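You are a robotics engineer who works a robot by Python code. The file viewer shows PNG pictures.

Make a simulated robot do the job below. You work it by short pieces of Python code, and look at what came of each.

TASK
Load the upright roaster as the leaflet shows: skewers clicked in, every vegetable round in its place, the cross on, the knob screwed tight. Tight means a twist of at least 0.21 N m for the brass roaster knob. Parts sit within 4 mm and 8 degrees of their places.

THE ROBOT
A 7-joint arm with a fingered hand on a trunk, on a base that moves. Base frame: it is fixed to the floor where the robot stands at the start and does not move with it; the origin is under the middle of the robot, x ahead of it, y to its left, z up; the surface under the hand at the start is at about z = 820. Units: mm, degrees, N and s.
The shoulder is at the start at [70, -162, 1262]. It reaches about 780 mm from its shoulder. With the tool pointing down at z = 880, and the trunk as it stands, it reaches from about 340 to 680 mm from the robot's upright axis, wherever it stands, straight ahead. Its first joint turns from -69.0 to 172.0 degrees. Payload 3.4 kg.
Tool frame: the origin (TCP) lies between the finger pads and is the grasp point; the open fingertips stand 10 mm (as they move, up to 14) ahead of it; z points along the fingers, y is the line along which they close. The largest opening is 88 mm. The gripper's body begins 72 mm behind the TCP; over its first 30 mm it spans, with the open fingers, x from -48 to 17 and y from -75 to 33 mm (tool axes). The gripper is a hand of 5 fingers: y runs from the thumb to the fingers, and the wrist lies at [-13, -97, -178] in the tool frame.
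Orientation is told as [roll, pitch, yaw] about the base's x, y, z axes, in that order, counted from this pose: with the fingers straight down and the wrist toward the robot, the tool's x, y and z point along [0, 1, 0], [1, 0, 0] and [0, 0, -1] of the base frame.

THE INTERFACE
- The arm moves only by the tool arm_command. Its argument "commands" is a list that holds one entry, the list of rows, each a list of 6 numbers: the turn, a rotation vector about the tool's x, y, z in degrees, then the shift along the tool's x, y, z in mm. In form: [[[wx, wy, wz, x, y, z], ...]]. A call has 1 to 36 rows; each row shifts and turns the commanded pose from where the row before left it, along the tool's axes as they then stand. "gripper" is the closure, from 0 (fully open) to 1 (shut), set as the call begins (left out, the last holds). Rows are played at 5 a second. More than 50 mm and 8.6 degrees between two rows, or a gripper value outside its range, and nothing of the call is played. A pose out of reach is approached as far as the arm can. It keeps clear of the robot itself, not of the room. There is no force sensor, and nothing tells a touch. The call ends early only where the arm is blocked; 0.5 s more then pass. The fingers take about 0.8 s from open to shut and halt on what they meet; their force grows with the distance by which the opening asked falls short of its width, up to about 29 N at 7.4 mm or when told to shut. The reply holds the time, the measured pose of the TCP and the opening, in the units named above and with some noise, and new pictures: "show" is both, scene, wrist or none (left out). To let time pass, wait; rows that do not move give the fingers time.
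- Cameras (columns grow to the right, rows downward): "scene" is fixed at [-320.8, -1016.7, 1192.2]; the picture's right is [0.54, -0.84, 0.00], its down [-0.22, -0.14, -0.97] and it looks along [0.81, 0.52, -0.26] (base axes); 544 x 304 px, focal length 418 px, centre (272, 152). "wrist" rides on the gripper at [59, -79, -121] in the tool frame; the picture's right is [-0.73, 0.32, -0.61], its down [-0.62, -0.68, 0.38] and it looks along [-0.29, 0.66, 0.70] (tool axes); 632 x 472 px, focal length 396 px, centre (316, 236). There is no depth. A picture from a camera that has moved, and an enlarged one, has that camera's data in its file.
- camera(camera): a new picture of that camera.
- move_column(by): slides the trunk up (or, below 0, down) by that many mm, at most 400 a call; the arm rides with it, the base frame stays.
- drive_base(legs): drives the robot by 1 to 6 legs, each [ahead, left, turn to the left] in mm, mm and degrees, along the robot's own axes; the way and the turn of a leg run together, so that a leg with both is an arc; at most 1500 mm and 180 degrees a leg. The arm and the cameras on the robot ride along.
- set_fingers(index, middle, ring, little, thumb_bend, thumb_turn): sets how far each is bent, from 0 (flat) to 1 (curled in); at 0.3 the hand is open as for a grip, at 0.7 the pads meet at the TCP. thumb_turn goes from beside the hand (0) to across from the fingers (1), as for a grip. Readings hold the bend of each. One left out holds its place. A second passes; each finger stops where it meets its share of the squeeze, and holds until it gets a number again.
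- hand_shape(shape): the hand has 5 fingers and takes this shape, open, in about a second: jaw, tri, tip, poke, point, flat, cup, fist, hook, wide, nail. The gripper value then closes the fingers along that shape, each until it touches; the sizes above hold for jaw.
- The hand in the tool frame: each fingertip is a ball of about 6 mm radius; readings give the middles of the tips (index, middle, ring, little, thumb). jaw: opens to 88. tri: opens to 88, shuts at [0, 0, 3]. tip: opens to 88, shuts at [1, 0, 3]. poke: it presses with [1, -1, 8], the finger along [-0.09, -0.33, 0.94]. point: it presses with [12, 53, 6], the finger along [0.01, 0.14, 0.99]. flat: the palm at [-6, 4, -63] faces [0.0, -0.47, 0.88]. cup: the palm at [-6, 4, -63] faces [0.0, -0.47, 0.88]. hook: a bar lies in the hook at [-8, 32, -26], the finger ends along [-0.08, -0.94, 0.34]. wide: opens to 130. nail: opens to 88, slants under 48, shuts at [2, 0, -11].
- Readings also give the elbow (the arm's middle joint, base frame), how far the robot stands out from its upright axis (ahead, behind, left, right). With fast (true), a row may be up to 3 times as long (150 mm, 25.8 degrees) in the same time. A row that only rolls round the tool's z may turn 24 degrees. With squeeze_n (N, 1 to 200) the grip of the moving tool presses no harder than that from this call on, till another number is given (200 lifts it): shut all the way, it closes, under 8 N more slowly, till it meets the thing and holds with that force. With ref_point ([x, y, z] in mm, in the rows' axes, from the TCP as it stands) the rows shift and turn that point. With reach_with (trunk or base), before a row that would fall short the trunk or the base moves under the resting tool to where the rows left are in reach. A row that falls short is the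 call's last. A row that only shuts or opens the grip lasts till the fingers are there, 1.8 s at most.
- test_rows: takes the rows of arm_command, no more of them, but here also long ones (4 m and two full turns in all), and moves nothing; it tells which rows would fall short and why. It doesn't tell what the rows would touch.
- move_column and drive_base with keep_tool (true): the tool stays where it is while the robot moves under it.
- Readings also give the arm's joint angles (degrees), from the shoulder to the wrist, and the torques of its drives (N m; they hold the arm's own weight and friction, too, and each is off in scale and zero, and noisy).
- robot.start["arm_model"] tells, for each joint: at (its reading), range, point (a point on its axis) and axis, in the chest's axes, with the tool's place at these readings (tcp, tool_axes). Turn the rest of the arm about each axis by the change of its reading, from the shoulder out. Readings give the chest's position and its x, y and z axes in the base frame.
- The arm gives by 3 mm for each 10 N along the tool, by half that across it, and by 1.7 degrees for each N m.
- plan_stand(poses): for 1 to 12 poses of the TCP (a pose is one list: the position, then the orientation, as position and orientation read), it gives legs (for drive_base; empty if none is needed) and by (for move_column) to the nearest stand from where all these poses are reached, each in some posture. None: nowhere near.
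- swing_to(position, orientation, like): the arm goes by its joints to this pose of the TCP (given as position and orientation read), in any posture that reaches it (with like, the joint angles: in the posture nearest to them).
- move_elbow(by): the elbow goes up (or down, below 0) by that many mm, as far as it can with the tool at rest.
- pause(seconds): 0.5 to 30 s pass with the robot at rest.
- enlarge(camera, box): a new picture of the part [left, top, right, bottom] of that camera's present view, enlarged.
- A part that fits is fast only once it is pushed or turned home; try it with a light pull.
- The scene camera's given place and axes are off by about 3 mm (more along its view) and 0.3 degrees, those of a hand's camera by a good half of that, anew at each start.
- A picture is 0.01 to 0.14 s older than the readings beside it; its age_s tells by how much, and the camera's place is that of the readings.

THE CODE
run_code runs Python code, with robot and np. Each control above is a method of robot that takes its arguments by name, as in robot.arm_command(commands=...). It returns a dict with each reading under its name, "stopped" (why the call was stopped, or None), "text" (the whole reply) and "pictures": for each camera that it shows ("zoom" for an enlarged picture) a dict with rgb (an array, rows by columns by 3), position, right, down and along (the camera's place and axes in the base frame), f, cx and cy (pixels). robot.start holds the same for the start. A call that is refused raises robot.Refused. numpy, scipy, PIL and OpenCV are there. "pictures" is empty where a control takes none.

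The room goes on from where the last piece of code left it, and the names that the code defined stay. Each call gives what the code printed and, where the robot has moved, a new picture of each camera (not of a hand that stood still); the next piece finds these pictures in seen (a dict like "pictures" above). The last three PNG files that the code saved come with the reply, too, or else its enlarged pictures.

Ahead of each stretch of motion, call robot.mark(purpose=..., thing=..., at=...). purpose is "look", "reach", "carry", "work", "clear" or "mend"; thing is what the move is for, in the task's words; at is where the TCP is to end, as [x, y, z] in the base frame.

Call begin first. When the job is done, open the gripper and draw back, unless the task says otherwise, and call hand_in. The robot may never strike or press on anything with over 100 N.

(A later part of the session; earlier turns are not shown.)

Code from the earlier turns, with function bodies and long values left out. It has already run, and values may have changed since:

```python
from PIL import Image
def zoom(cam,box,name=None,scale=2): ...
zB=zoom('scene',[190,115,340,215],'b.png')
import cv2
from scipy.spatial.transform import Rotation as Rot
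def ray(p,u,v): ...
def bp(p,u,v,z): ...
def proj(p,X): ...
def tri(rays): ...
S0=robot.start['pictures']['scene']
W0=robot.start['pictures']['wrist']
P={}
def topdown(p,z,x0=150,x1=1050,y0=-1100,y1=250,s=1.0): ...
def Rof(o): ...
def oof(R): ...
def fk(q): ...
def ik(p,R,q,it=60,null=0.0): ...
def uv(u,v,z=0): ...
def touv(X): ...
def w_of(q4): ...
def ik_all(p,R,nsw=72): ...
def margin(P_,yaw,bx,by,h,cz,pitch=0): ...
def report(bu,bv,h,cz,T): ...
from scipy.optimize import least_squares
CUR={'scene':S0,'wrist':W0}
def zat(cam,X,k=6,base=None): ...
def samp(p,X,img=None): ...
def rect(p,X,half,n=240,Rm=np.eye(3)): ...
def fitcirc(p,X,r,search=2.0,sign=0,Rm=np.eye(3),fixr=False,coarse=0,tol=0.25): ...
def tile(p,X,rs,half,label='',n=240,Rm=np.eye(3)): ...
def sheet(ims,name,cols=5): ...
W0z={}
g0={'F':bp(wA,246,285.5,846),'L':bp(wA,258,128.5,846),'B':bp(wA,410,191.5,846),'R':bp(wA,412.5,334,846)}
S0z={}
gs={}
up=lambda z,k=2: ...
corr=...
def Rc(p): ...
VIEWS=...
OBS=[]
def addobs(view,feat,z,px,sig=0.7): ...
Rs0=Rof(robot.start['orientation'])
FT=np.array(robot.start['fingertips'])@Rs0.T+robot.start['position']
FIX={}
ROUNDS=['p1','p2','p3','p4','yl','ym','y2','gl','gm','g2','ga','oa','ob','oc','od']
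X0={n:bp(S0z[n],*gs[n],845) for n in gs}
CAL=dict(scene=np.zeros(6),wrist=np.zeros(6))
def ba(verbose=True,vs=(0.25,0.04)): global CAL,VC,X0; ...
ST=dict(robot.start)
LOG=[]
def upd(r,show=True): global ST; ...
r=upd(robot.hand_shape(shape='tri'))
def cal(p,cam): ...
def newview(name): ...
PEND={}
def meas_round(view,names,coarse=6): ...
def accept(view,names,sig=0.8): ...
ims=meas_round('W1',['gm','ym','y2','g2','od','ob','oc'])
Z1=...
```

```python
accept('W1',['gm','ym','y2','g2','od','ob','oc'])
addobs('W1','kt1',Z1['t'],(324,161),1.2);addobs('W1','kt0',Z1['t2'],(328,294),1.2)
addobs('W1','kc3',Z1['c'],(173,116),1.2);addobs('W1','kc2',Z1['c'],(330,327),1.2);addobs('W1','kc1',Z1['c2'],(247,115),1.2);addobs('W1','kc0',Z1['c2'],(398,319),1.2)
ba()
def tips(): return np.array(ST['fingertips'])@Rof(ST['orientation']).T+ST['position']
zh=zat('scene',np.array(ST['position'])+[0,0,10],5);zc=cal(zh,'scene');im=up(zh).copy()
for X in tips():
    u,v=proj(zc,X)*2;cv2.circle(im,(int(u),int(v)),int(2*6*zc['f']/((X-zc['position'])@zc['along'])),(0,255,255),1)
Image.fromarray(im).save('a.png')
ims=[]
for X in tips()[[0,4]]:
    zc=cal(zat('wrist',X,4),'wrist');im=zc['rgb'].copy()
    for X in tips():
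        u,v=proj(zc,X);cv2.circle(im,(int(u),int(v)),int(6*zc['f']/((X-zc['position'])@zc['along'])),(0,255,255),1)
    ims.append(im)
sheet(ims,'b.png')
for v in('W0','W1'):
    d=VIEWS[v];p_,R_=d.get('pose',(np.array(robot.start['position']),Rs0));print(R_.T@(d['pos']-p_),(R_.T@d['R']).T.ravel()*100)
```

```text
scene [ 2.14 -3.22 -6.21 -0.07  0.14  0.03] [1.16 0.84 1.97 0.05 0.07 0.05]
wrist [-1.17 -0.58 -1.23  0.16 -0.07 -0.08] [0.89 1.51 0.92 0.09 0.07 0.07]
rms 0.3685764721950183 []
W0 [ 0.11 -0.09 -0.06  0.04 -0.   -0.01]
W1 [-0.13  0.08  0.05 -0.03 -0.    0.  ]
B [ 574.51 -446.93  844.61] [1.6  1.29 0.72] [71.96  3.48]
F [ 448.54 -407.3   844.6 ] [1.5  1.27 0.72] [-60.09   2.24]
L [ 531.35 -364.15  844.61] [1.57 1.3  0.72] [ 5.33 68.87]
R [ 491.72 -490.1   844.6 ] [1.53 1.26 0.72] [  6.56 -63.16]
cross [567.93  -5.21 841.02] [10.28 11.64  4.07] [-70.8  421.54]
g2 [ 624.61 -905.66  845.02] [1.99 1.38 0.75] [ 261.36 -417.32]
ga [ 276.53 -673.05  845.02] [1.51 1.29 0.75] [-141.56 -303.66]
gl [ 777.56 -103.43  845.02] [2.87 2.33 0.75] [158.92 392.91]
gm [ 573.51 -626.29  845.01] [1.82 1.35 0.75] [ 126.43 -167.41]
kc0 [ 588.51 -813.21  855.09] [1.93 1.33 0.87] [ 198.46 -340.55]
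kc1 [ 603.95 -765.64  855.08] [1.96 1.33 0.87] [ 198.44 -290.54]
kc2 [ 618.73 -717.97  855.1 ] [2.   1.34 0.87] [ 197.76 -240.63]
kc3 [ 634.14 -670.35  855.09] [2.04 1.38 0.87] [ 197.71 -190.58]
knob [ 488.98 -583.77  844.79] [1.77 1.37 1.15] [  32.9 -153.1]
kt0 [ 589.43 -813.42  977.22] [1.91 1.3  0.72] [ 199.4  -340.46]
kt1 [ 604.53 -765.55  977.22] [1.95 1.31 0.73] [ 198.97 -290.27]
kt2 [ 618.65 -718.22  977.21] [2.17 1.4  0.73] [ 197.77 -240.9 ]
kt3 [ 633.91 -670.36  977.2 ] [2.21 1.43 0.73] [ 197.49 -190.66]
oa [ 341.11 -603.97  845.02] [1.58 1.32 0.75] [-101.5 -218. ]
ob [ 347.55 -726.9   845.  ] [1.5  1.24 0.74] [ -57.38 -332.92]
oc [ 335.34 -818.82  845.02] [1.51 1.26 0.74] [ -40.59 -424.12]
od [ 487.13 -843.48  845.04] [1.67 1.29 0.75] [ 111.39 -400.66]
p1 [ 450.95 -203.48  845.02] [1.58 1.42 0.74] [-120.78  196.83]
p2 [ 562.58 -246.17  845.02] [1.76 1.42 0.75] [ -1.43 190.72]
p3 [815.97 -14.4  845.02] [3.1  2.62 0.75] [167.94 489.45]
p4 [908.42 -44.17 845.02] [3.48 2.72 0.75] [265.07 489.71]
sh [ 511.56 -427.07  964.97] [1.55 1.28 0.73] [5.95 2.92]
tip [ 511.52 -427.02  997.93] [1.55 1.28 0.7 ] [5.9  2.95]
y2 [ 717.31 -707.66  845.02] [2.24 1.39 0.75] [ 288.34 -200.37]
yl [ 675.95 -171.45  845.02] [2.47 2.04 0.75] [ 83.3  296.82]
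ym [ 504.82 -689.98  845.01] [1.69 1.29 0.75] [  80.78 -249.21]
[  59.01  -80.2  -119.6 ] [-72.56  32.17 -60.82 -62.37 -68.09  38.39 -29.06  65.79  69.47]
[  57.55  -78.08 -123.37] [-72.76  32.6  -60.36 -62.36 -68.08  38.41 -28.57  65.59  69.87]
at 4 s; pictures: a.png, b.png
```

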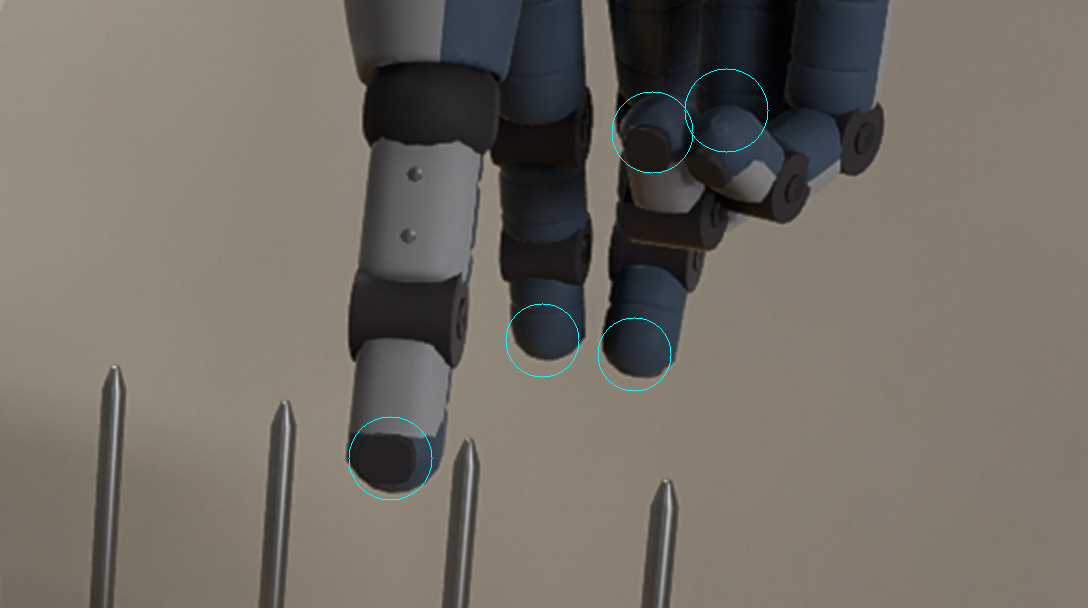

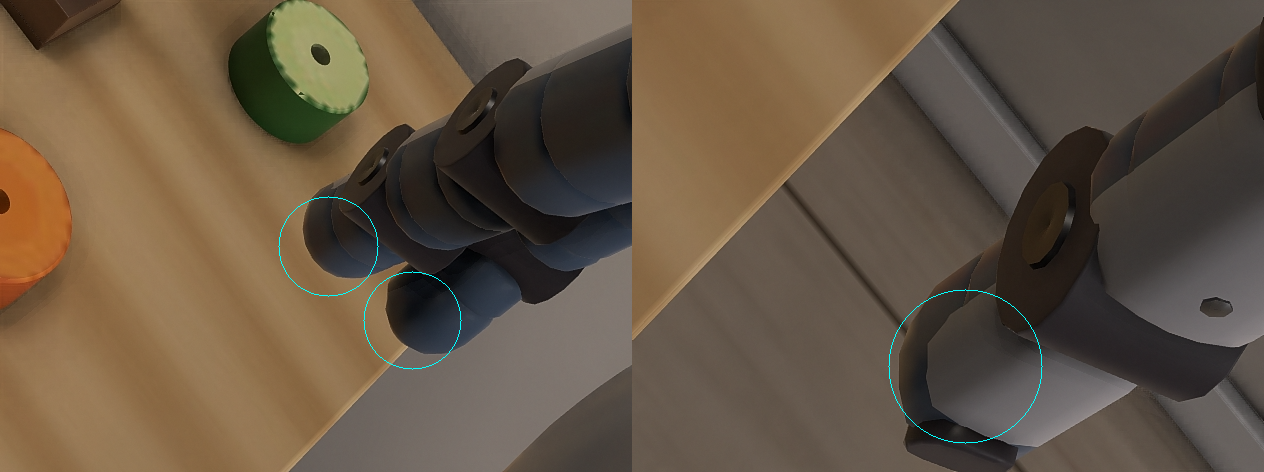

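```python
from scipy.spatial.transform import Slerp
HE=[(np.array(robot.start['position']),Rs0,VIEWS['W0']['pos'],VIEWS['W0']['R']),(*VIEWS['W1']['pose'],VIEWS['W1']['pos'],VIEWS['W1']['R'])]
def he():
    t=np.mean([R.T@(c-p) for p,R,c,_ in HE],0);Rm=Rot.from_matrix([R.T@Rk for p,R,c,Rk in HE]).mean().as_matrix()
    n=len(HE);spec=np.array([59,-79,-121.]);t=(t*n/1.2**2+spec/.3**2)/(n/1.2**2+1/.3**2)
    return t,Rm
def tool(p=None):
    p=p or CUR['wrist'];t,Rm=he();R=Rc(p)@Rm.T
    return np.array(p['position'])-R@t,R
def rows_from(poses,start):
    p,R=start;out=[]
    for p2,R2 in poses:
        out.append([round(float(a),3) for a in np.r_[np.degrees(Rot.from_matrix(R.T@R2).as_rotvec()),R.T@(p2-p)]]);p,R=p2,R2
    return out
def path(start,wps,vmax=42,wmax=7.5,acc=14,blend=30,vend=0,v0=0):
    """wps: (pos,R,[speed limit on the way to it],[blend radius at it]); corners are rounded"""
    Ps=[np.array(start[0],float)]+[np.array(w[0],float) for w in wps];Rs=[start[1]]+[w[1] for w in wps]
    lim=[w[2] if len(w)>2 and w[2] else vmax for w in wps];bl=[0]+[w[3] if len(w)>3 else blend for w in wps]
    k=vmax/wmax
    rv=[np.zeros(3)]
    for i in range(1,len(Rs)): rv.append(np.degrees(Rot.from_matrix(Rs[i]@Rs[0].T).as_rotvec()))
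    Y=[np.r_[p,k*r] for p,r in zip(Ps,rv)];L=[np.linalg.norm(b-a)+1e-9 for a,b in zip(Y,Y[1:])]
    pts=[Y[0]];vl=[lim[0]]
    for i in range(1,len(Y)):
        b=0 if i==len(Y)-1 else min(bl[i],L[i-1]*(1 if i==1 else .5),L[i]*(1 if i==len(Y)-2 else .5))
        a=Y[i]-(Y[i]-Y[i-1])/L[i-1]*b
        for s in np.linspace(0,1,60)[1:]: pts.append(s);vl.append(lim[i-1])
        s0=pts[-60];pts[-59:]=[s0+(a-s0)*s for s in pts[-59:]]
        if b>0:
            c=Y[i]+(Y[i+1]-Y[i])/L[i]*b
            for s in np.linspace(0,1,30)[1:]: pts.append((1-s)**2*a+2*s*(1-s)*Y[i]+s*s*c);vl.append(lim[i-1]*(1-s)+lim[i]*s)
    pts=np.array(pts);d=np.diff(pts,axis=0);ds=np.maximum(np.linalg.norm(d[:,:3],axis=1),np.linalg.norm(d[:,3:],axis=1))+1e-9
    v=np.array(vl,float);v[0]=max(v0,1e-3);v[-1]=max(vend,1e-3)
    for i in range(1,len(v)):v[i]=min(v[i],np.sqrt(v[i-1]**2+2*acc*ds[i-1]))
    for i in range(len(v)-2,-1,-1):v[i]=min(v[i],np.sqrt(v[i+1]**2+2*acc*ds[i]))
    t=np.r_[0,np.cumsum(2*ds/(v[1:]+v[:-1]))];n=max(1,int(np.ceil(t[-1]-0.2)))
    Z=np.array([np.interp(np.linspace(0,t[-1],n+1)[1:],t,pts[:,j]) for j in range(6)]).T
    return [(z[:3],Rot.from_rotvec(np.radians(z[3:]/k)).as_matrix()@Rs[0]) for z in Z]
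def send(rows,show='both',**kw):
    r=upd(robot.arm_command(commands=[rows],show=show,**kw),False)
    HE.append((np.array(r['position']),Rof(r['orientation']),np.array(CUR['wrist']['position']),Rc(CUR['wrist'])))
    p,R=tool()
    print('t',r['time'],'n',len(rows),'tool',p,oof(R),'read',r['position'],'w',r['grip_width'],'stop',r['stopped'],'q',r['joint angles'],'cz',r['chest position'][2])
    ex=[l for l in r['text'].split('\n') if l.split(':')[0] not in KEYS]
    if ex:print(ex)
    return r
KEYS=set(robot.start.keys())
def go(wps,test=True,pad=0,pk={},**kw):
    st=tool();ps=path(st,wps,**pk);rows=rows_from(ps,st)+[[0]*6]*pad
    if test:
        t=robot.test_rows(commands=[rows])['text']
        if not t.startswith('every row'): print('NOT MOVED:',t);return None
    return send(rows,**kw)
def Y(yaw,pitch=0,roll=0): return Rot.from_euler('z',yaw,degrees=True).as_matrix()@Rof([roll,pitch,0])
LF={}
for n,a,b in [('br',(314,183),(345,197)),('tr',(356,80),(540,66))]:
    LF[n],e=tri([ray(cal(S0,'scene'),*a),ray(cal(W0,'wrist'),*b)]);print(n,LF[n],touv(LF[n]),e)
LF['bl']=bp(cal(S0,'scene'),226.5,153,LF['br'][2]);LF['tl']=bp(cal(S0,'scene'),261,71,LF['tr'][2]);print(touv(LF['bl']),touv(LF['tl']))
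robot.mark(purpose='reach',thing='first skewer',at=[589,-813,942])
r=go([(np.array([589.2,-813.4,1050]),Y(-15),None,60),(np.array([589.2,-813.4,998]),Y(-15),25)],gripper=0.55)
print(ST['fingertips'],ST['bend'])
```

```text
br [ 628.77 -544.98  821.82] [153.86 -73.   821.82] [0.56, 0.56]
tr [ 759.37 -597.6  1087.67] [ 294.33  -82.7  1087.67] [0.43, 0.43]
[141.55 332.14 821.82] [ 297.1   338.65 1087.67]
t 7.2 n 11 tool [ 591.48 -811.05  995.66] [ -0.24   0.17 -14.86] read [591.6, -809.7, 995.5] w 38.8 stop None q [69.0, 66.1, -77.8, 84.6, 58.1, -52.4, 41.9] cz 1263.4
["joints allow a turn about the tool's z of: [90.0, -70.0]"]
[[7.0, 26.3, 3.2], [-7.5, 26.8, 3.0], [-20.9, -6.0, -46.7], [-31.1, -6.7, -52.3], [-0.3, -26.1, 3.2]] [0.52, 0.52, 0.95, 0.96, 0.53, 1.0]
at 7 s; pictures: scene, wrist
```

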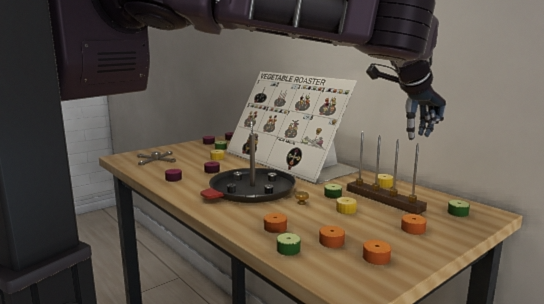

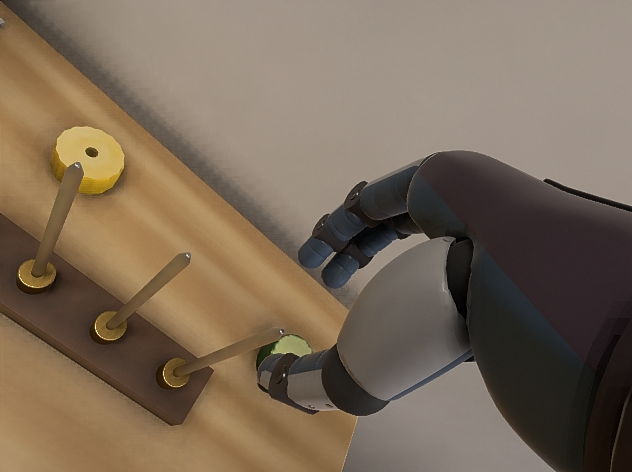

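```python
newview('W2')
ims=meas_round('W2',['y2'])
def marks(view,names,k=6,crop=110):
    ims=[]
    for n in names:
        z=zat('wrist',X0[n],k,cal(CUR['wrist'],'wrist'))
        if z is None: continue
        u,v=proj(cal(z,'wrist'),X0[n]);im=cv2.getRectSubPix(z['rgb'],(2*crop,2*crop),(float(u-.5),float(v-.5))).copy()
        cv2.drawMarker(im,(crop,crop),(0,255,255),0,9);cv2.putText(im,n,(3,14),0,0.5,(255,255,255),1);ims.append(im);PEND[(view,n)]=(z,np.array([u,v]),None)
    return ims
ims+=marks('W2',['kt0','kt1','kt2'])
for n in ['kc0','kc1','kc2']:
    z=zat('wrist',X0[n],6,cal(CUR['wrist'],'wrist'));zc=cal(z,'wrist');c,r,e=fitcirc(zc,X0[n],9,1.5,-1,coarse=3);print(n,c-X0[n],r,e);ims.append(tile(zc,c,r,15,n));PEND[('W2',n)]=(z,proj(zc,c),c)
sheet(ims,'a.png',4)
print(ST['text'])
for p_,R_,c,Rk in HE:print(R_.T@(c-p_))
```

```text
y2 d [-0.68  0.27  0.  ] r 4.16 e 0.03
kc0 [0.23 0.15 0.  ] 8.905977430860625 0.07874142516253338
kc1 [-0.09  0.18  0.  ] 8.860280359541871 0.11331478803729575
kc2 [0.15 0.13 0.  ] 8.803998332414718 0.14570918828883317
time: 7.2
position: [591.6, -809.7, 995.5]
orientation: [-0.1, 0.1, -14.8]
grip_width: 38.8
shape: tri
bend: [0.52, 0.52, 0.95, 0.96, 0.53, 1.0]
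fingertips: [[7.0, 26.3, 3.2], [-7.5, 26.8, 3.0], [-20.9, -6.0, -46.7], [-31.1, -6.7, -52.3], [-0.3, -26.1, 3.2]]
joint angles: [69.0, 66.1, -77.8, 84.6, 58.1, -52.4, 41.9]
joint torques: [9.66, 4.19, 4.98, 0.16, -0.35, 0.32, 0.0]
elbow: [239.2, -842.1, 1212.7]
joints allow a turn about the tool's z of: [90.0, -70.0]
trunk travel left (down, up): [-749.0, 191.0]
robot x, y, heading: [32.5, -409.6, -0.4]
stands out: [617.0, 261.0, 261.0, 498.0]
chest position: [31.3, -413.4, 1263.4]
chest axes: [[0.9999, -0.0112, -0.0007], [0.0113, 0.9999, 0.0024], [0.0007, -0.0024, 1.0]]
[  59.01  -80.2  -119.6 ]
[  57.55  -78.08 -123.37]
[  57.9   -78.56 -121.16]
at 7 s; pictures: a.png
```

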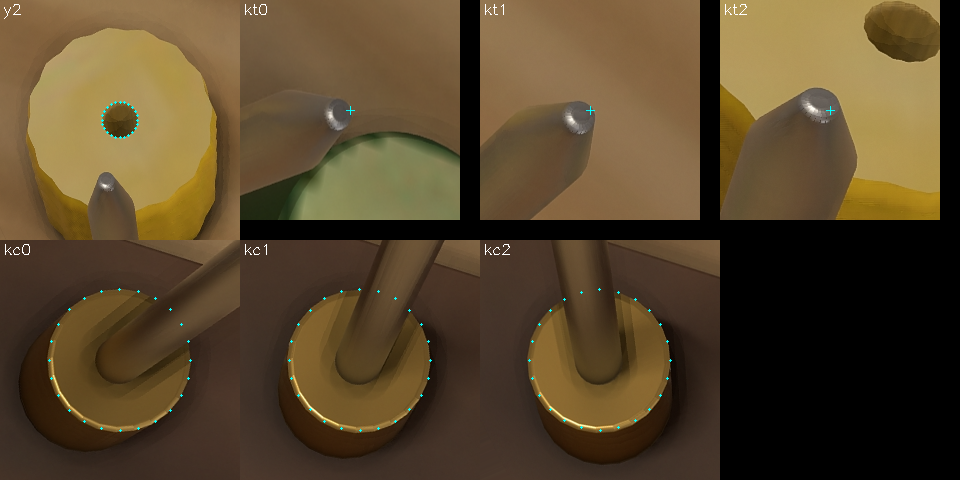

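```python
accept('W2',['y2']);accept('W2',['kc0','kc1','kc2'],1.5)
for n,d in dict(kt0=(-9,3),kt1=(-11,5),kt2=(-12,-9)).items():
    z,px,_=PEND[('W2',n)];addobs('W2',n,z,px+d,2)
ba(False)
for i in range(4):print(X0['kt%d'%i],X0['kc%d'%i])
def axis_at(i,z):
    a,b=X0['kt%d'%i],X0['kc%d'%i];return b+(a-b)*(z-b[2])/(a[2]-b[2])
r=go([(axis_at(0,942),Y(-15),20)],gripper=0.7)
print(axis_at(0,942),ST['fingertips'])
def handzoom(name='a.png',X=None,k=3):
    p,R=tool();z=zat('wrist',p if X is None else X,k,cal(CUR['wrist'],'wrist'));zc=cal(z,'wrist');im=z['rgb'].copy()
    for t in np.array(ST['fingertips'])[[0,1,4]]:
        X=p+R@t;u,v=proj(zc,X);cv2.circle(im,(int(u),int(v)),int(6*zc['f']/((X-zc['position'])@zc['along'])),(0,255,255),1)
    cv2.drawMarker(im,tuple(int(a) for a in proj(zc,p)),(255,0,0),0,9)
    zs=zat('scene',p,6);zc=cal(zs,'scene');i2=cv2.resize(zs['rgb'],None,fx=472/304,fy=472/304,interpolation=cv2.INTER_CUBIC)
    for t in np.array(ST['fingertips'])[[0,1,4]]:
        X=p+R@t;u,v=proj(zc,X)*472/304;cv2.circle(i2,(int(u),int(v)),int(472/304*6*zc['f']/((X-zc['position'])@zc['along'])),(0,255,255),1)
    Image.fromarray(np.hstack([im,i2])).save(name)
handzoom()
```

```text
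scene [ 2.55 -3.39 -5.73 -0.08  0.11  0.04] [1.1  0.8  1.37 0.05 0.06 0.04]
wrist [-0.87 -1.12 -1.09  0.12 -0.14 -0.1 ] [0.84 1.3  0.77 0.06 0.06 0.06]
rms 0.42344763953886466 []
[ 589.54 -813.    977.06] [ 589.02 -812.99  854.83]
[ 604.5  -765.12  977.07] [ 604.19 -765.34  854.83]
[ 619.48 -717.41  977.04] [ 619.23 -717.63  854.82]
[ 634.1  -669.97  977.04] [ 634.34 -669.95  854.83]
t 8.3 n 4 tool [ 587.65 -813.24  945.61] [  0.22  -0.24 -15.3 ] read [587.5, -811.8, 944.8] w 26.8 stop None q [62.7, 64.2, -78.6, 81.1, 54.1, -45.3, 45.3] cz 1263.4
["joints allow a turn about the tool's z of: [100.0, -20.0]"]
[ 589.39 -813.    942.  ] [[7.0, 19.3, 3.2], [-6.8, 19.1, 2.8], [-21.0, -6.5, -47.1], [-31.1, -6.7, -52.3], [-0.3, -19.8, 1.9]]
at 8 s; pictures: scene, wrist, a.png
```

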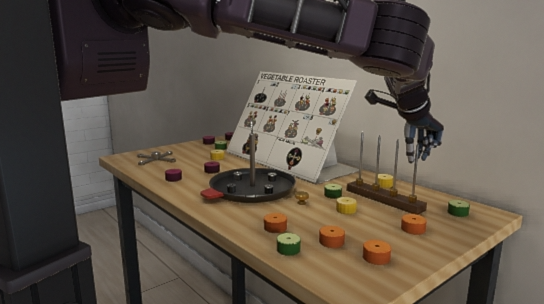

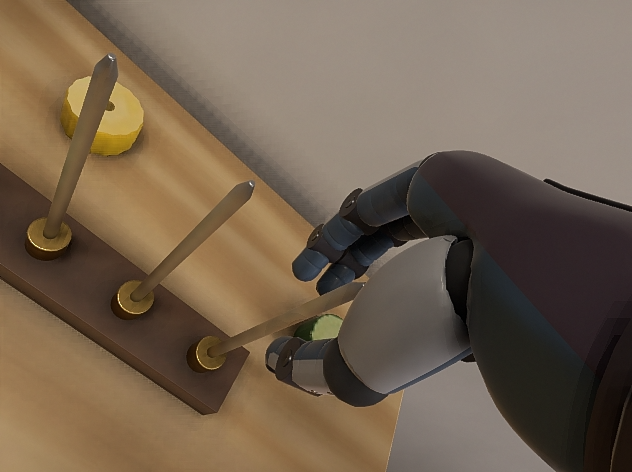

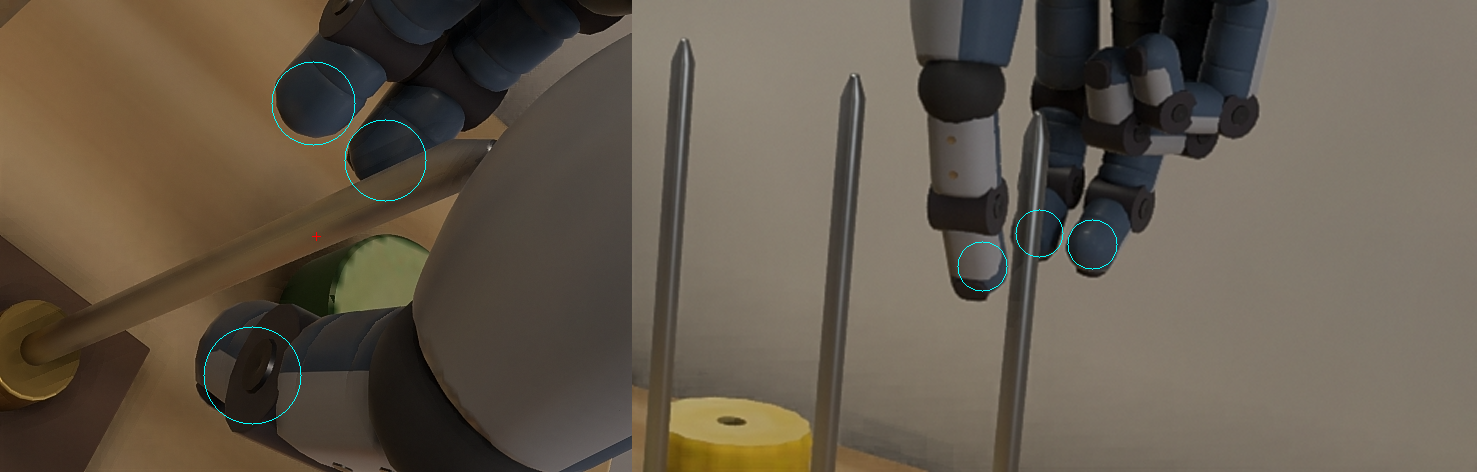

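```python
print(tool()[0],tool(seen['wrist'])[0],seen['wrist']['age_s'],CUR['wrist']['age_s'])
newview('W3');p,R=tool();print(p,oof(R),CUR['wrist']['age_s'])
print(HE[2][2],VIEWS['W2']['pos'])
ims=[]
for n in ['kc0','kc1','kc2']:
    z=zat('wrist',X0[n],6,cal(CUR['wrist'],'wrist'));zc=cal(z,'wrist');c,r,e=fitcirc(zc,X0[n],8.85,1.5,-1,coarse=3);print(n,c-X0[n],r,e);PEND[('W3',n)]=(z,proj(zc,c),c)
ims+=marks('W3',['kt1','kt2'])
sheet(ims,'a.png',4)
print(R.T@(axis_at(0,p[2])-p))
print(ST['text'])
```

```text
[ 587.65 -813.24  945.61] [ 587.65 -813.24  945.61] 0.097 0.097
[ 587.65 -813.24  945.61] [  0.22  -0.24 -15.3 ] 0.097
[ 530.7 -733.5 1116.7] [ 530.7 -733.5 1116.7]
kc0 [ 1.14 -1.49  0.  ] 9.014308346975117 0.06812675593161022
kc1 [ 1.19 -1.02  0.  ] 8.991444997695297 0.08259106934657781
kc2 [ 1.29 -0.55  0.  ] 9.022355311200833 0.05399203563034351
[0.7  1.63 0.01]
time: 8.3
position: [587.5, -811.8, 944.8]
orientation: [0.2, -0.2, -15.3]
grip_width: 26.8
shape: tri
bend: [0.58, 0.58, 0.95, 0.96, 0.58, 1.0]
fingertips: [[7.0, 19.3, 3.2], [-6.8, 19.1, 2.8], [-21.0, -6.5, -47.1], [-31.1, -6.7, -52.3], [-0.3, -19.8, 1.9]]
joint angles: [62.7, 64.2, -78.6, 81.1, 54.1, -45.3, 45.3]
joint torques: [9.76, 5.02, 4.66, 0.45, -0.3, 0.4, 0.02]
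elbow: [240.5, -837.3, 1195.1]
joints allow a turn about the tool's z of: [100.0, -20.0]
trunk travel left (down, up): [-749.0, 191.0]
robot x, y, heading: [32.5, -409.6, -0.4]
stands out: [610.0, 261.0, 261.0, 493.0]
chest position: [31.3, -413.4, 1263.4]
chest axes: [[0.9999, -0.0113, -0.0007], [0.0113, 0.9999, 0.0023], [0.0007, -0.0024, 1.0]]
at 8 s; pictures: a.png
```

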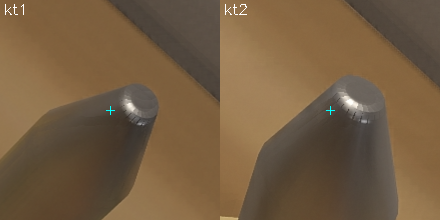

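```python
accept('W3',['kc0','kc1','kc2'],1.5)
for n,d in dict(kt1=(141-110,101-110),kt2=(361-330,92-110)).items():
    z,px,_=PEND[('W3',n)];addobs('W3',n,z,px+d,2)
ba(False,vs=(1.2,0.2))
def viewpose(v):
    d=VIEWS[v];c=CAL['wrist']+VC[v]
    pos=d['pos']+d['R']@c[:3];R=d['R']@Rot.from_rotvec(np.radians(c[3:])).as_matrix()
    c=CAL['wrist'];Rg=R@Rot.from_rotvec(np.radians(c[3:])).as_matrix().T;pg=pos-Rg@c[:3]
    t,Rm=he();Rt=Rg@Rm.T;return pg-Rt@t,Rt
for v in VC:
    p,R=viewpose(v);print(v,VC[v],p,oof(R))
for i in range(4):print(X0['kt%d'%i],X0['kc%d'%i])
p,R=viewpose('W3');print(R.T@(axis_at(0,p[2])-p))
```

```text
scene [ 1.3  -3.17 -5.62 -0.06  0.19  0.07] [1.7  0.86 2.24 0.05 0.11 0.05]
wrist [-1.23 -0.32 -1.15  0.05 -0.07  0.02] [1.04 1.5  1.02 0.12 0.11 0.11]
rms 0.34899588674486653 []
W0 [ 0.61 -0.3  -0.3   0.14 -0.04 -0.05] [ 268.79 -441.57 1060.3 ] [ 0.07 -0.2   0.1 ]
W1 [-1.02  0.06  0.09  0.08  0.06 -0.03] [ 294.6  -855.02 1060.  ] [ 0.16 -0.19 -0.55]
W2 [ 0.82  0.05 -0.36 -0.   -0.07  0.11] [ 591.28 -811.29  996.19] [ -0.13   0.19 -14.91]
W3 [-1.1   0.04  0.31 -0.15 -0.05 -0.  ] [ 587.27 -812.57  944.53] [  0.2   -0.09 -15.38]
[ 588.51 -813.35  977.16] [ 588.15 -813.24  855.  ]
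[ 603.62 -765.57  977.16] [ 603.46 -765.62  855.  ]
[ 618.92 -717.91  977.14] [ 618.67 -717.93  854.99]
[ 633.58 -670.42  977.14] [ 633.84 -670.43  855.  ]
[-0.42  1.3   0.  ]
at 8 s; pictures: none, as the robot has not moved
```

```python
r=send([[0,0,0,-0.2,1.2,1.5],[0]*6,[0]*6],gripper=1.0)
print(ST['fingertips'],ST['bend'])
handzoom()
```

```text
t 9.4 n 3 tool [ 589.14 -812.93  943.29] [  0.27  -0.16 -15.29] read [589.1, -812.1, 942.3] w 5.1 stop None q [62.6, 63.8, -78.6, 80.4, 54.2, -45.0, 45.0] cz 1263.4
["joints allow a turn about the tool's z of: [100.0, -20.0]"]
[[7.4, 7.6, 2.4], [-7.6, 5.9, 3.1], [-21.0, -6.5, -47.1], [-31.1, -6.7, -52.3], [1.2, -10.1, 2.0]] [0.68, 0.7, 0.95, 0.96, 0.66, 1.0]
at 9 s; pictures: scene, wrist, a.png
```

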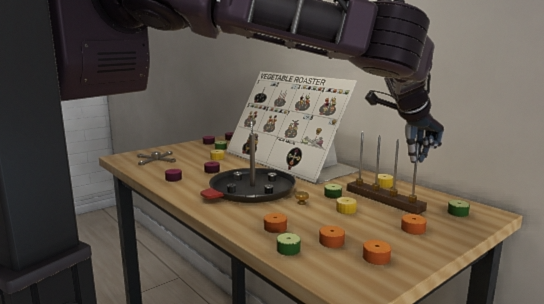

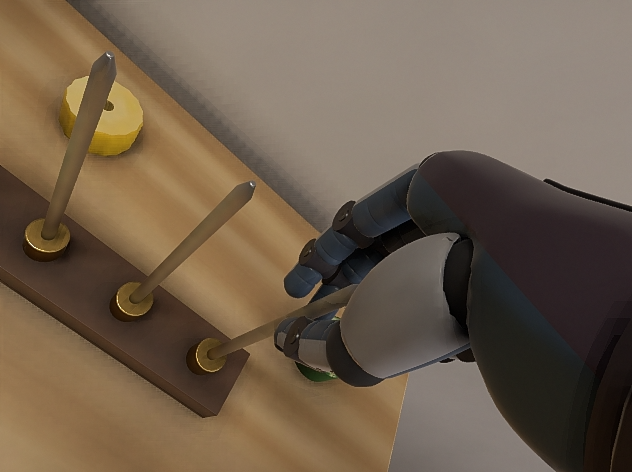

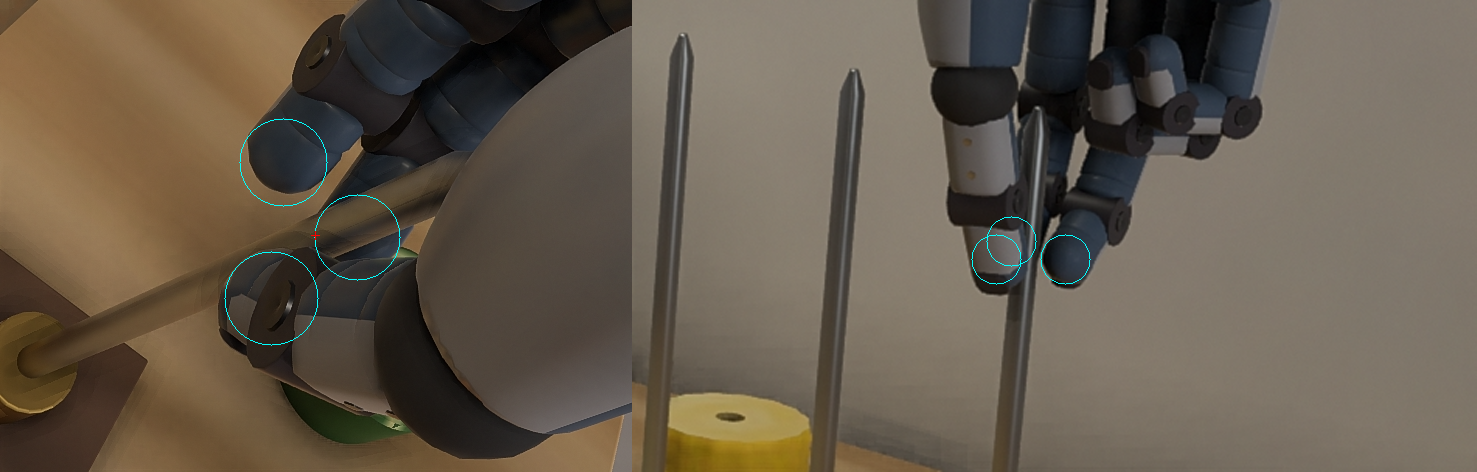

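```python
r=send([[0]*6,[0]*6],gripper=1.0)
print(ST['fingertips'],ST['bend'])
handzoom(k=6)
```

```text
t 10.4 n 2 tool [ 588.58 -812.84  943.28] [  0.25  -0.15 -15.3 ] read [588.5, -812.1, 943.2] w 0.2 stop None q [62.6, 63.9, -78.6, 80.4, 54.2, -45.0, 45.0] cz 1263.4
["joints allow a turn about the tool's z of: [100.0, -20.0]"]
[[6.8, -3.1, -1.8], [-7.9, -6.9, -1.9], [-21.0, -5.9, -49.8], [-29.9, -6.5, -55.0], [1.2, 8.4, -3.8]] [0.74, 0.75, 0.98, 0.99, 0.78, 1.0]
at 10 s; pictures: scene, wrist, a.png
```

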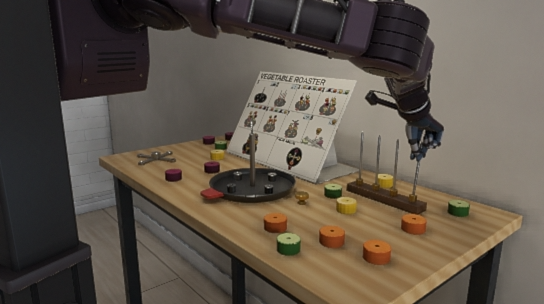

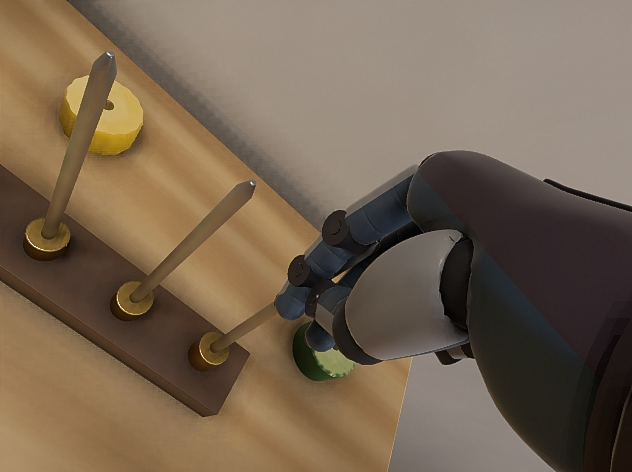

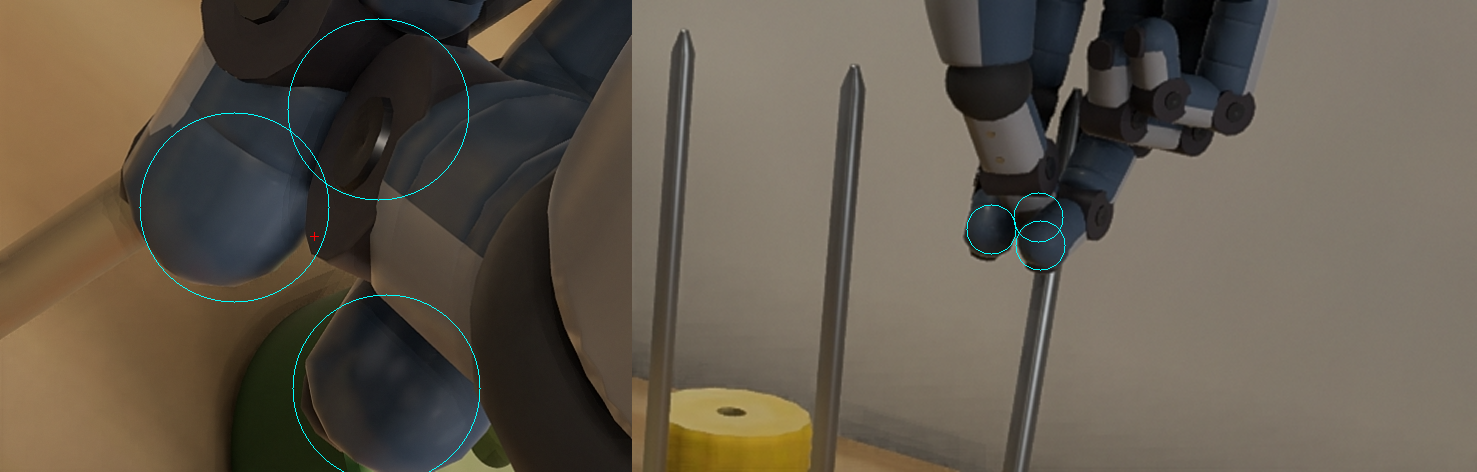

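```python
newview('W4')
a=zoom('wrist',[160,290,320,420]);b=zoom('scene',[385,112,455,212]);c=zat('scene',X0['kc0'])
Image.fromarray(up(a)).save('a.png');Image.fromarray(up(b,3)[:,500:1150]).save('b.png');Image.fromarray(up(c)).save('c.png')
print(ST['joint torques'])
```

```text
[10.06, 5.13, 5.22, 0.18, -0.46, 0.69, 0.05]
at 10 s; pictures: a.png, b.png, c.png
```

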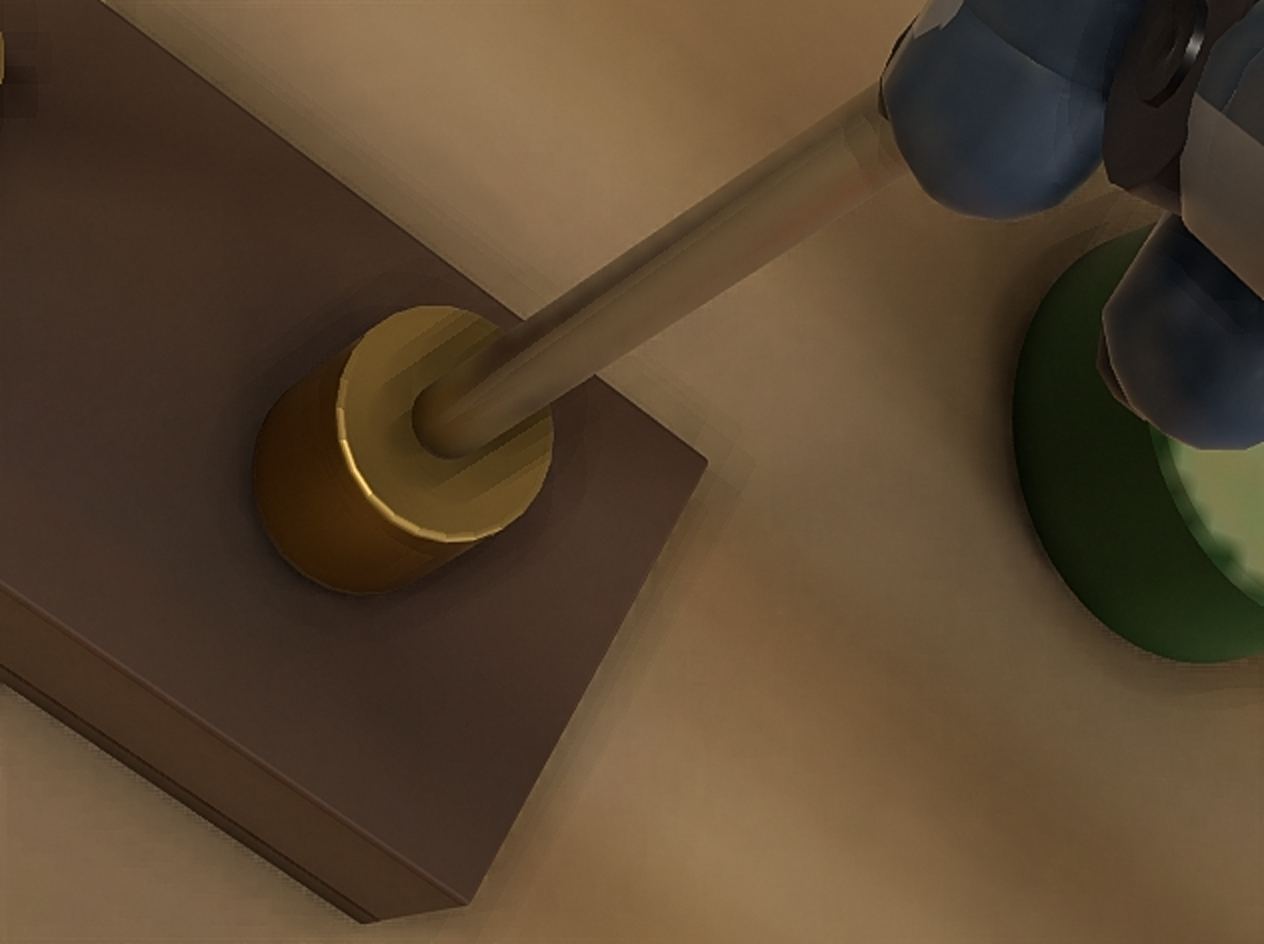

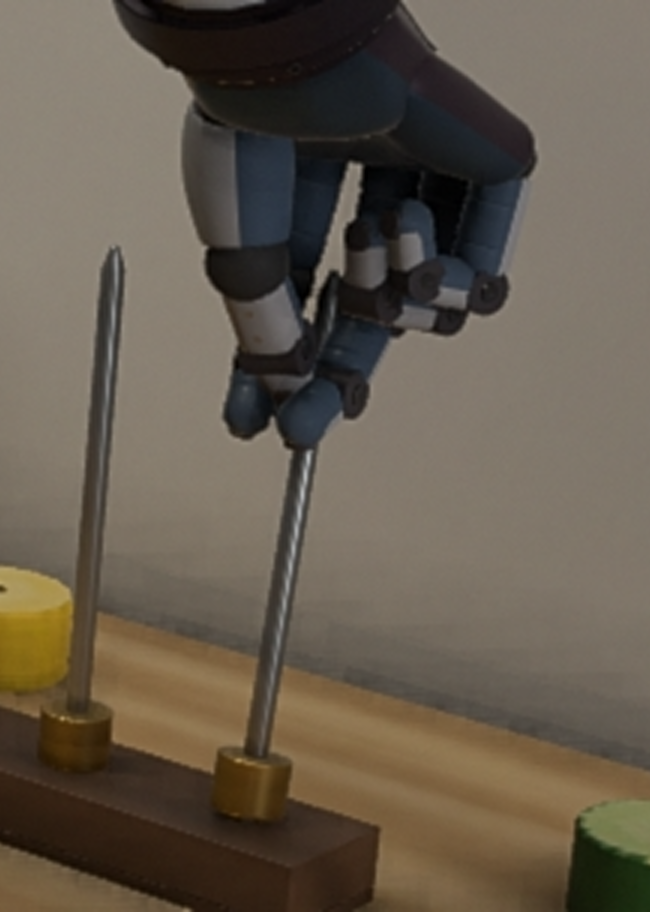

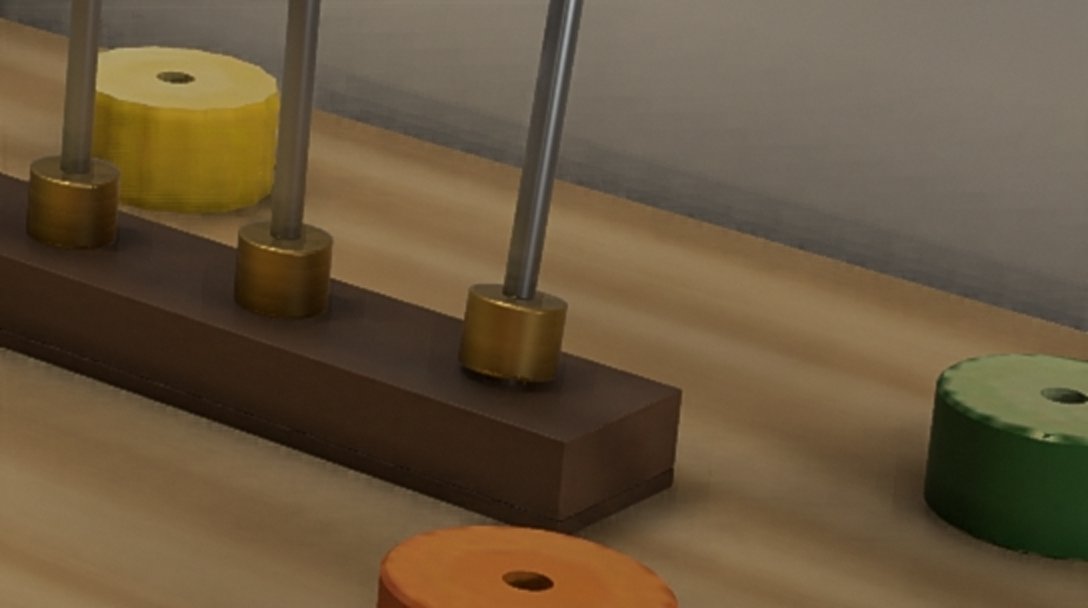

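```python
robot.mark(purpose='mend',thing='first skewer',at=[588,-813,943])
r=upd(robot.set_fingers(thumb_bend=0.5));print(ST['fingertips'],ST['bend'])
newview('tmp');del VIEWS['tmp']
a=zoom('wrist',[180,220,400,385]);b=zoom('scene',[385,112,455,212])
Image.fromarray(up(a)).save('a.png');Image.fromarray(up(b,3)[:,500:1150]).save('b.png')
```

```text
t 11.7 pos [587.7, -812.3, 942.5] ori [0.2, -0.3, -15.3] w 0.2 stop None q [62.6, 63.8, -78.6, 80.4, 54.1, -45.0, 45.0] chest [31.3, -413.5, 1263.4]
[[4.8, -7.9, -3.3], [-9.5, -11.7, -4.5], [-21.1, -6.0, -51.9], [-29.6, -6.9, -57.3], [-1.4, -0.5, -3.9]] [0.76, 0.77, 0.99, 1.0, 0.63, 1.0]
at 12 s; pictures: scene, wrist, a.png, b.png
```

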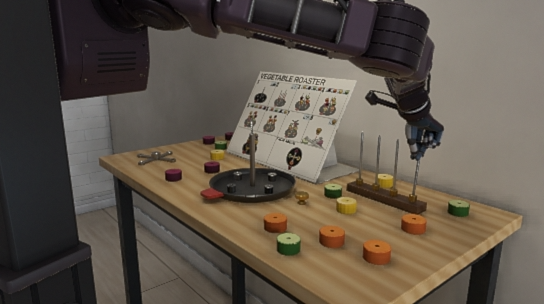

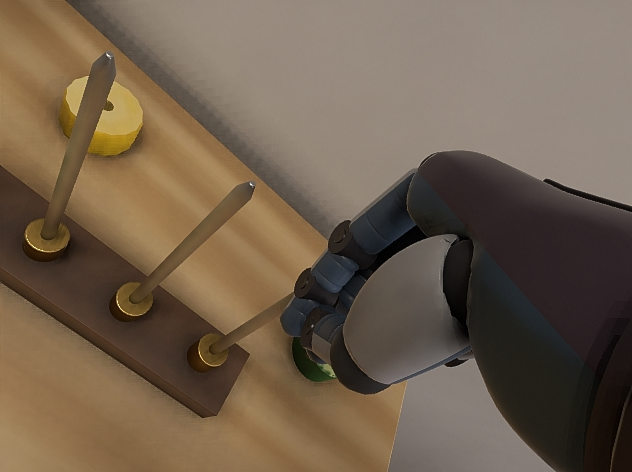

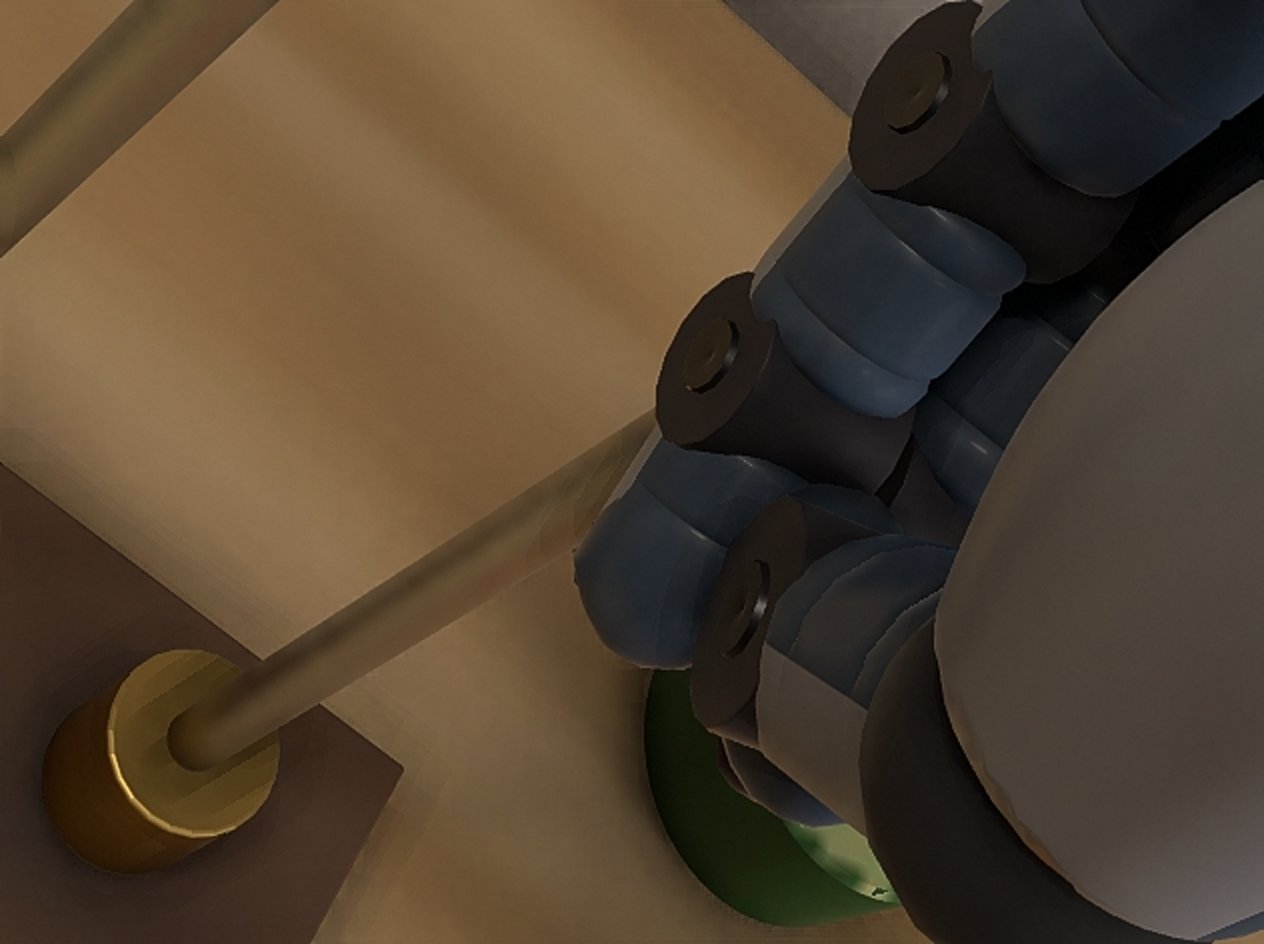

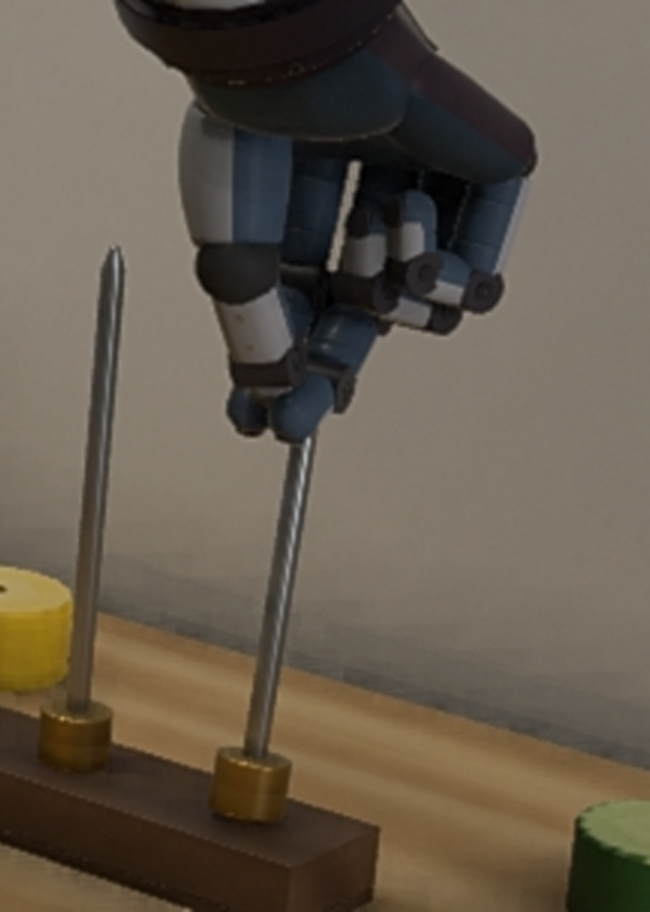

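```python
def plane(p,a,b):
    o,d1=ray(p,*a);_,d2=ray(p,*b);n=np.cross(d1,d2);n/=np.linalg.norm(n);return n,n@o
def line_at(pl1,pl2,z):
    return np.linalg.solve(np.array([pl1[0],pl2[0],[0,0,1]]),[pl1[1],pl2[1],z])
p1_=plane(cal(a,'wrist'),(203/2,738/2),(617/2,482/2));p2_=plane(cal(b,'scene'),(757/3,752/3),(803/3,450/3))
p,R=tool()
for z in(857,900,943,960,979):X=line_at(p1_,p2_,z);print(X,R.T@(X-p))
ac=cal(a,'wrist')
for n,px in dict(pip=(925,90),dip=(712,355)).items():
    o,d=ray(ac,px[0]/2,px[1]/2);o=R.T@(o-p);d=R.T@d;print(n,o+d*(12-o[0])/d[0])
c=zoom('scene',[405,125,440,160]);Image.fromarray(up(c)).save('a.png')
```

```text
[ 591.62 -813.75  857.  ] [-0.51  2.31 86.34]
[ 596.69 -814.93  900.  ] [-0.12  7.65 43.36]
[ 601.77 -816.1   943.  ] [ 0.27 12.99  0.37]
[ 603.77 -816.57  960.  ] [  0.42  15.09 -16.62]
[ 606.01 -817.09  979.  ] [  0.59  17.45 -35.61]
pip [ 12.    17.95 -26.24]
dip [ 12.     0.93 -13.03]
at 12 s; pictures: a.png
```

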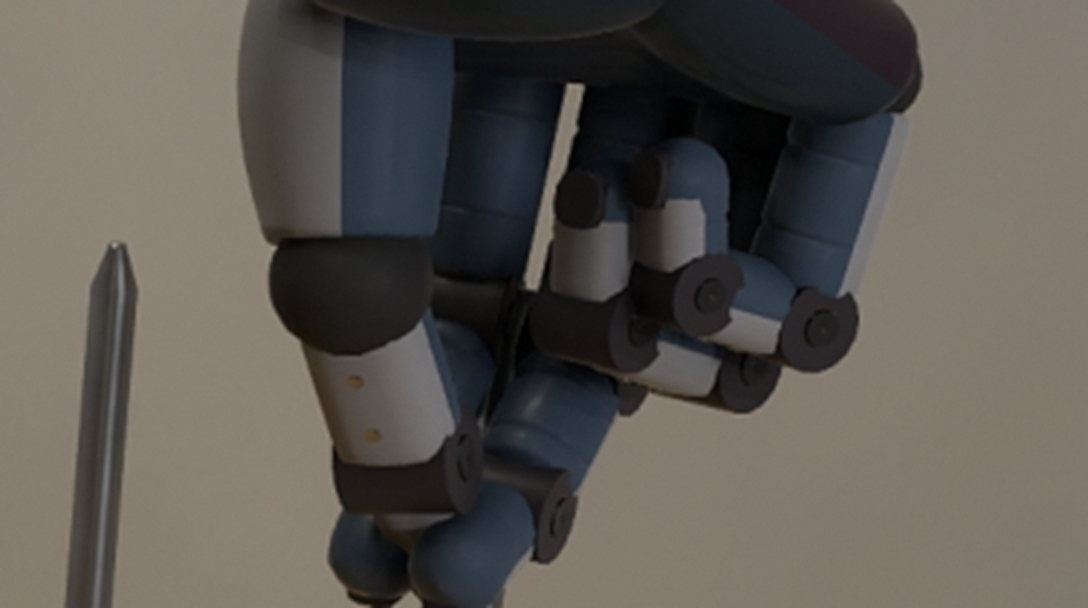

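```python
before=zat('scene',X0['kc0'])
r=send([[0,0,0,0,0.3,-3.5],[0,0,0,0,0.3,-3.5]]);print(ST['fingertips'])
after=zat('scene',X0['kc0'])
sheet([up(before)[:,300:800],up(after)[:,300:800]],'a.png')
```

```text
t 12.5 n 2 tool [ 589.22 -814.16  949.15] [  0.22  -0.24 -15.26] read [589.7, -813.2, 949.5] w 0.2 stop None q [63.2, 64.2, -78.3, 80.8, 54.7, -45.8, 44.5] cz 1263.4
["joints allow a turn about the tool's z of: [100.0, -70.0]"]
[[4.0, -9.4, -3.3], [-9.5, -11.7, -4.5], [-21.1, -6.0, -51.9], [-29.6, -6.9, -57.3], [-2.2, -2.3, -4.2]]
at 13 s; pictures: scene, wrist, a.png
```

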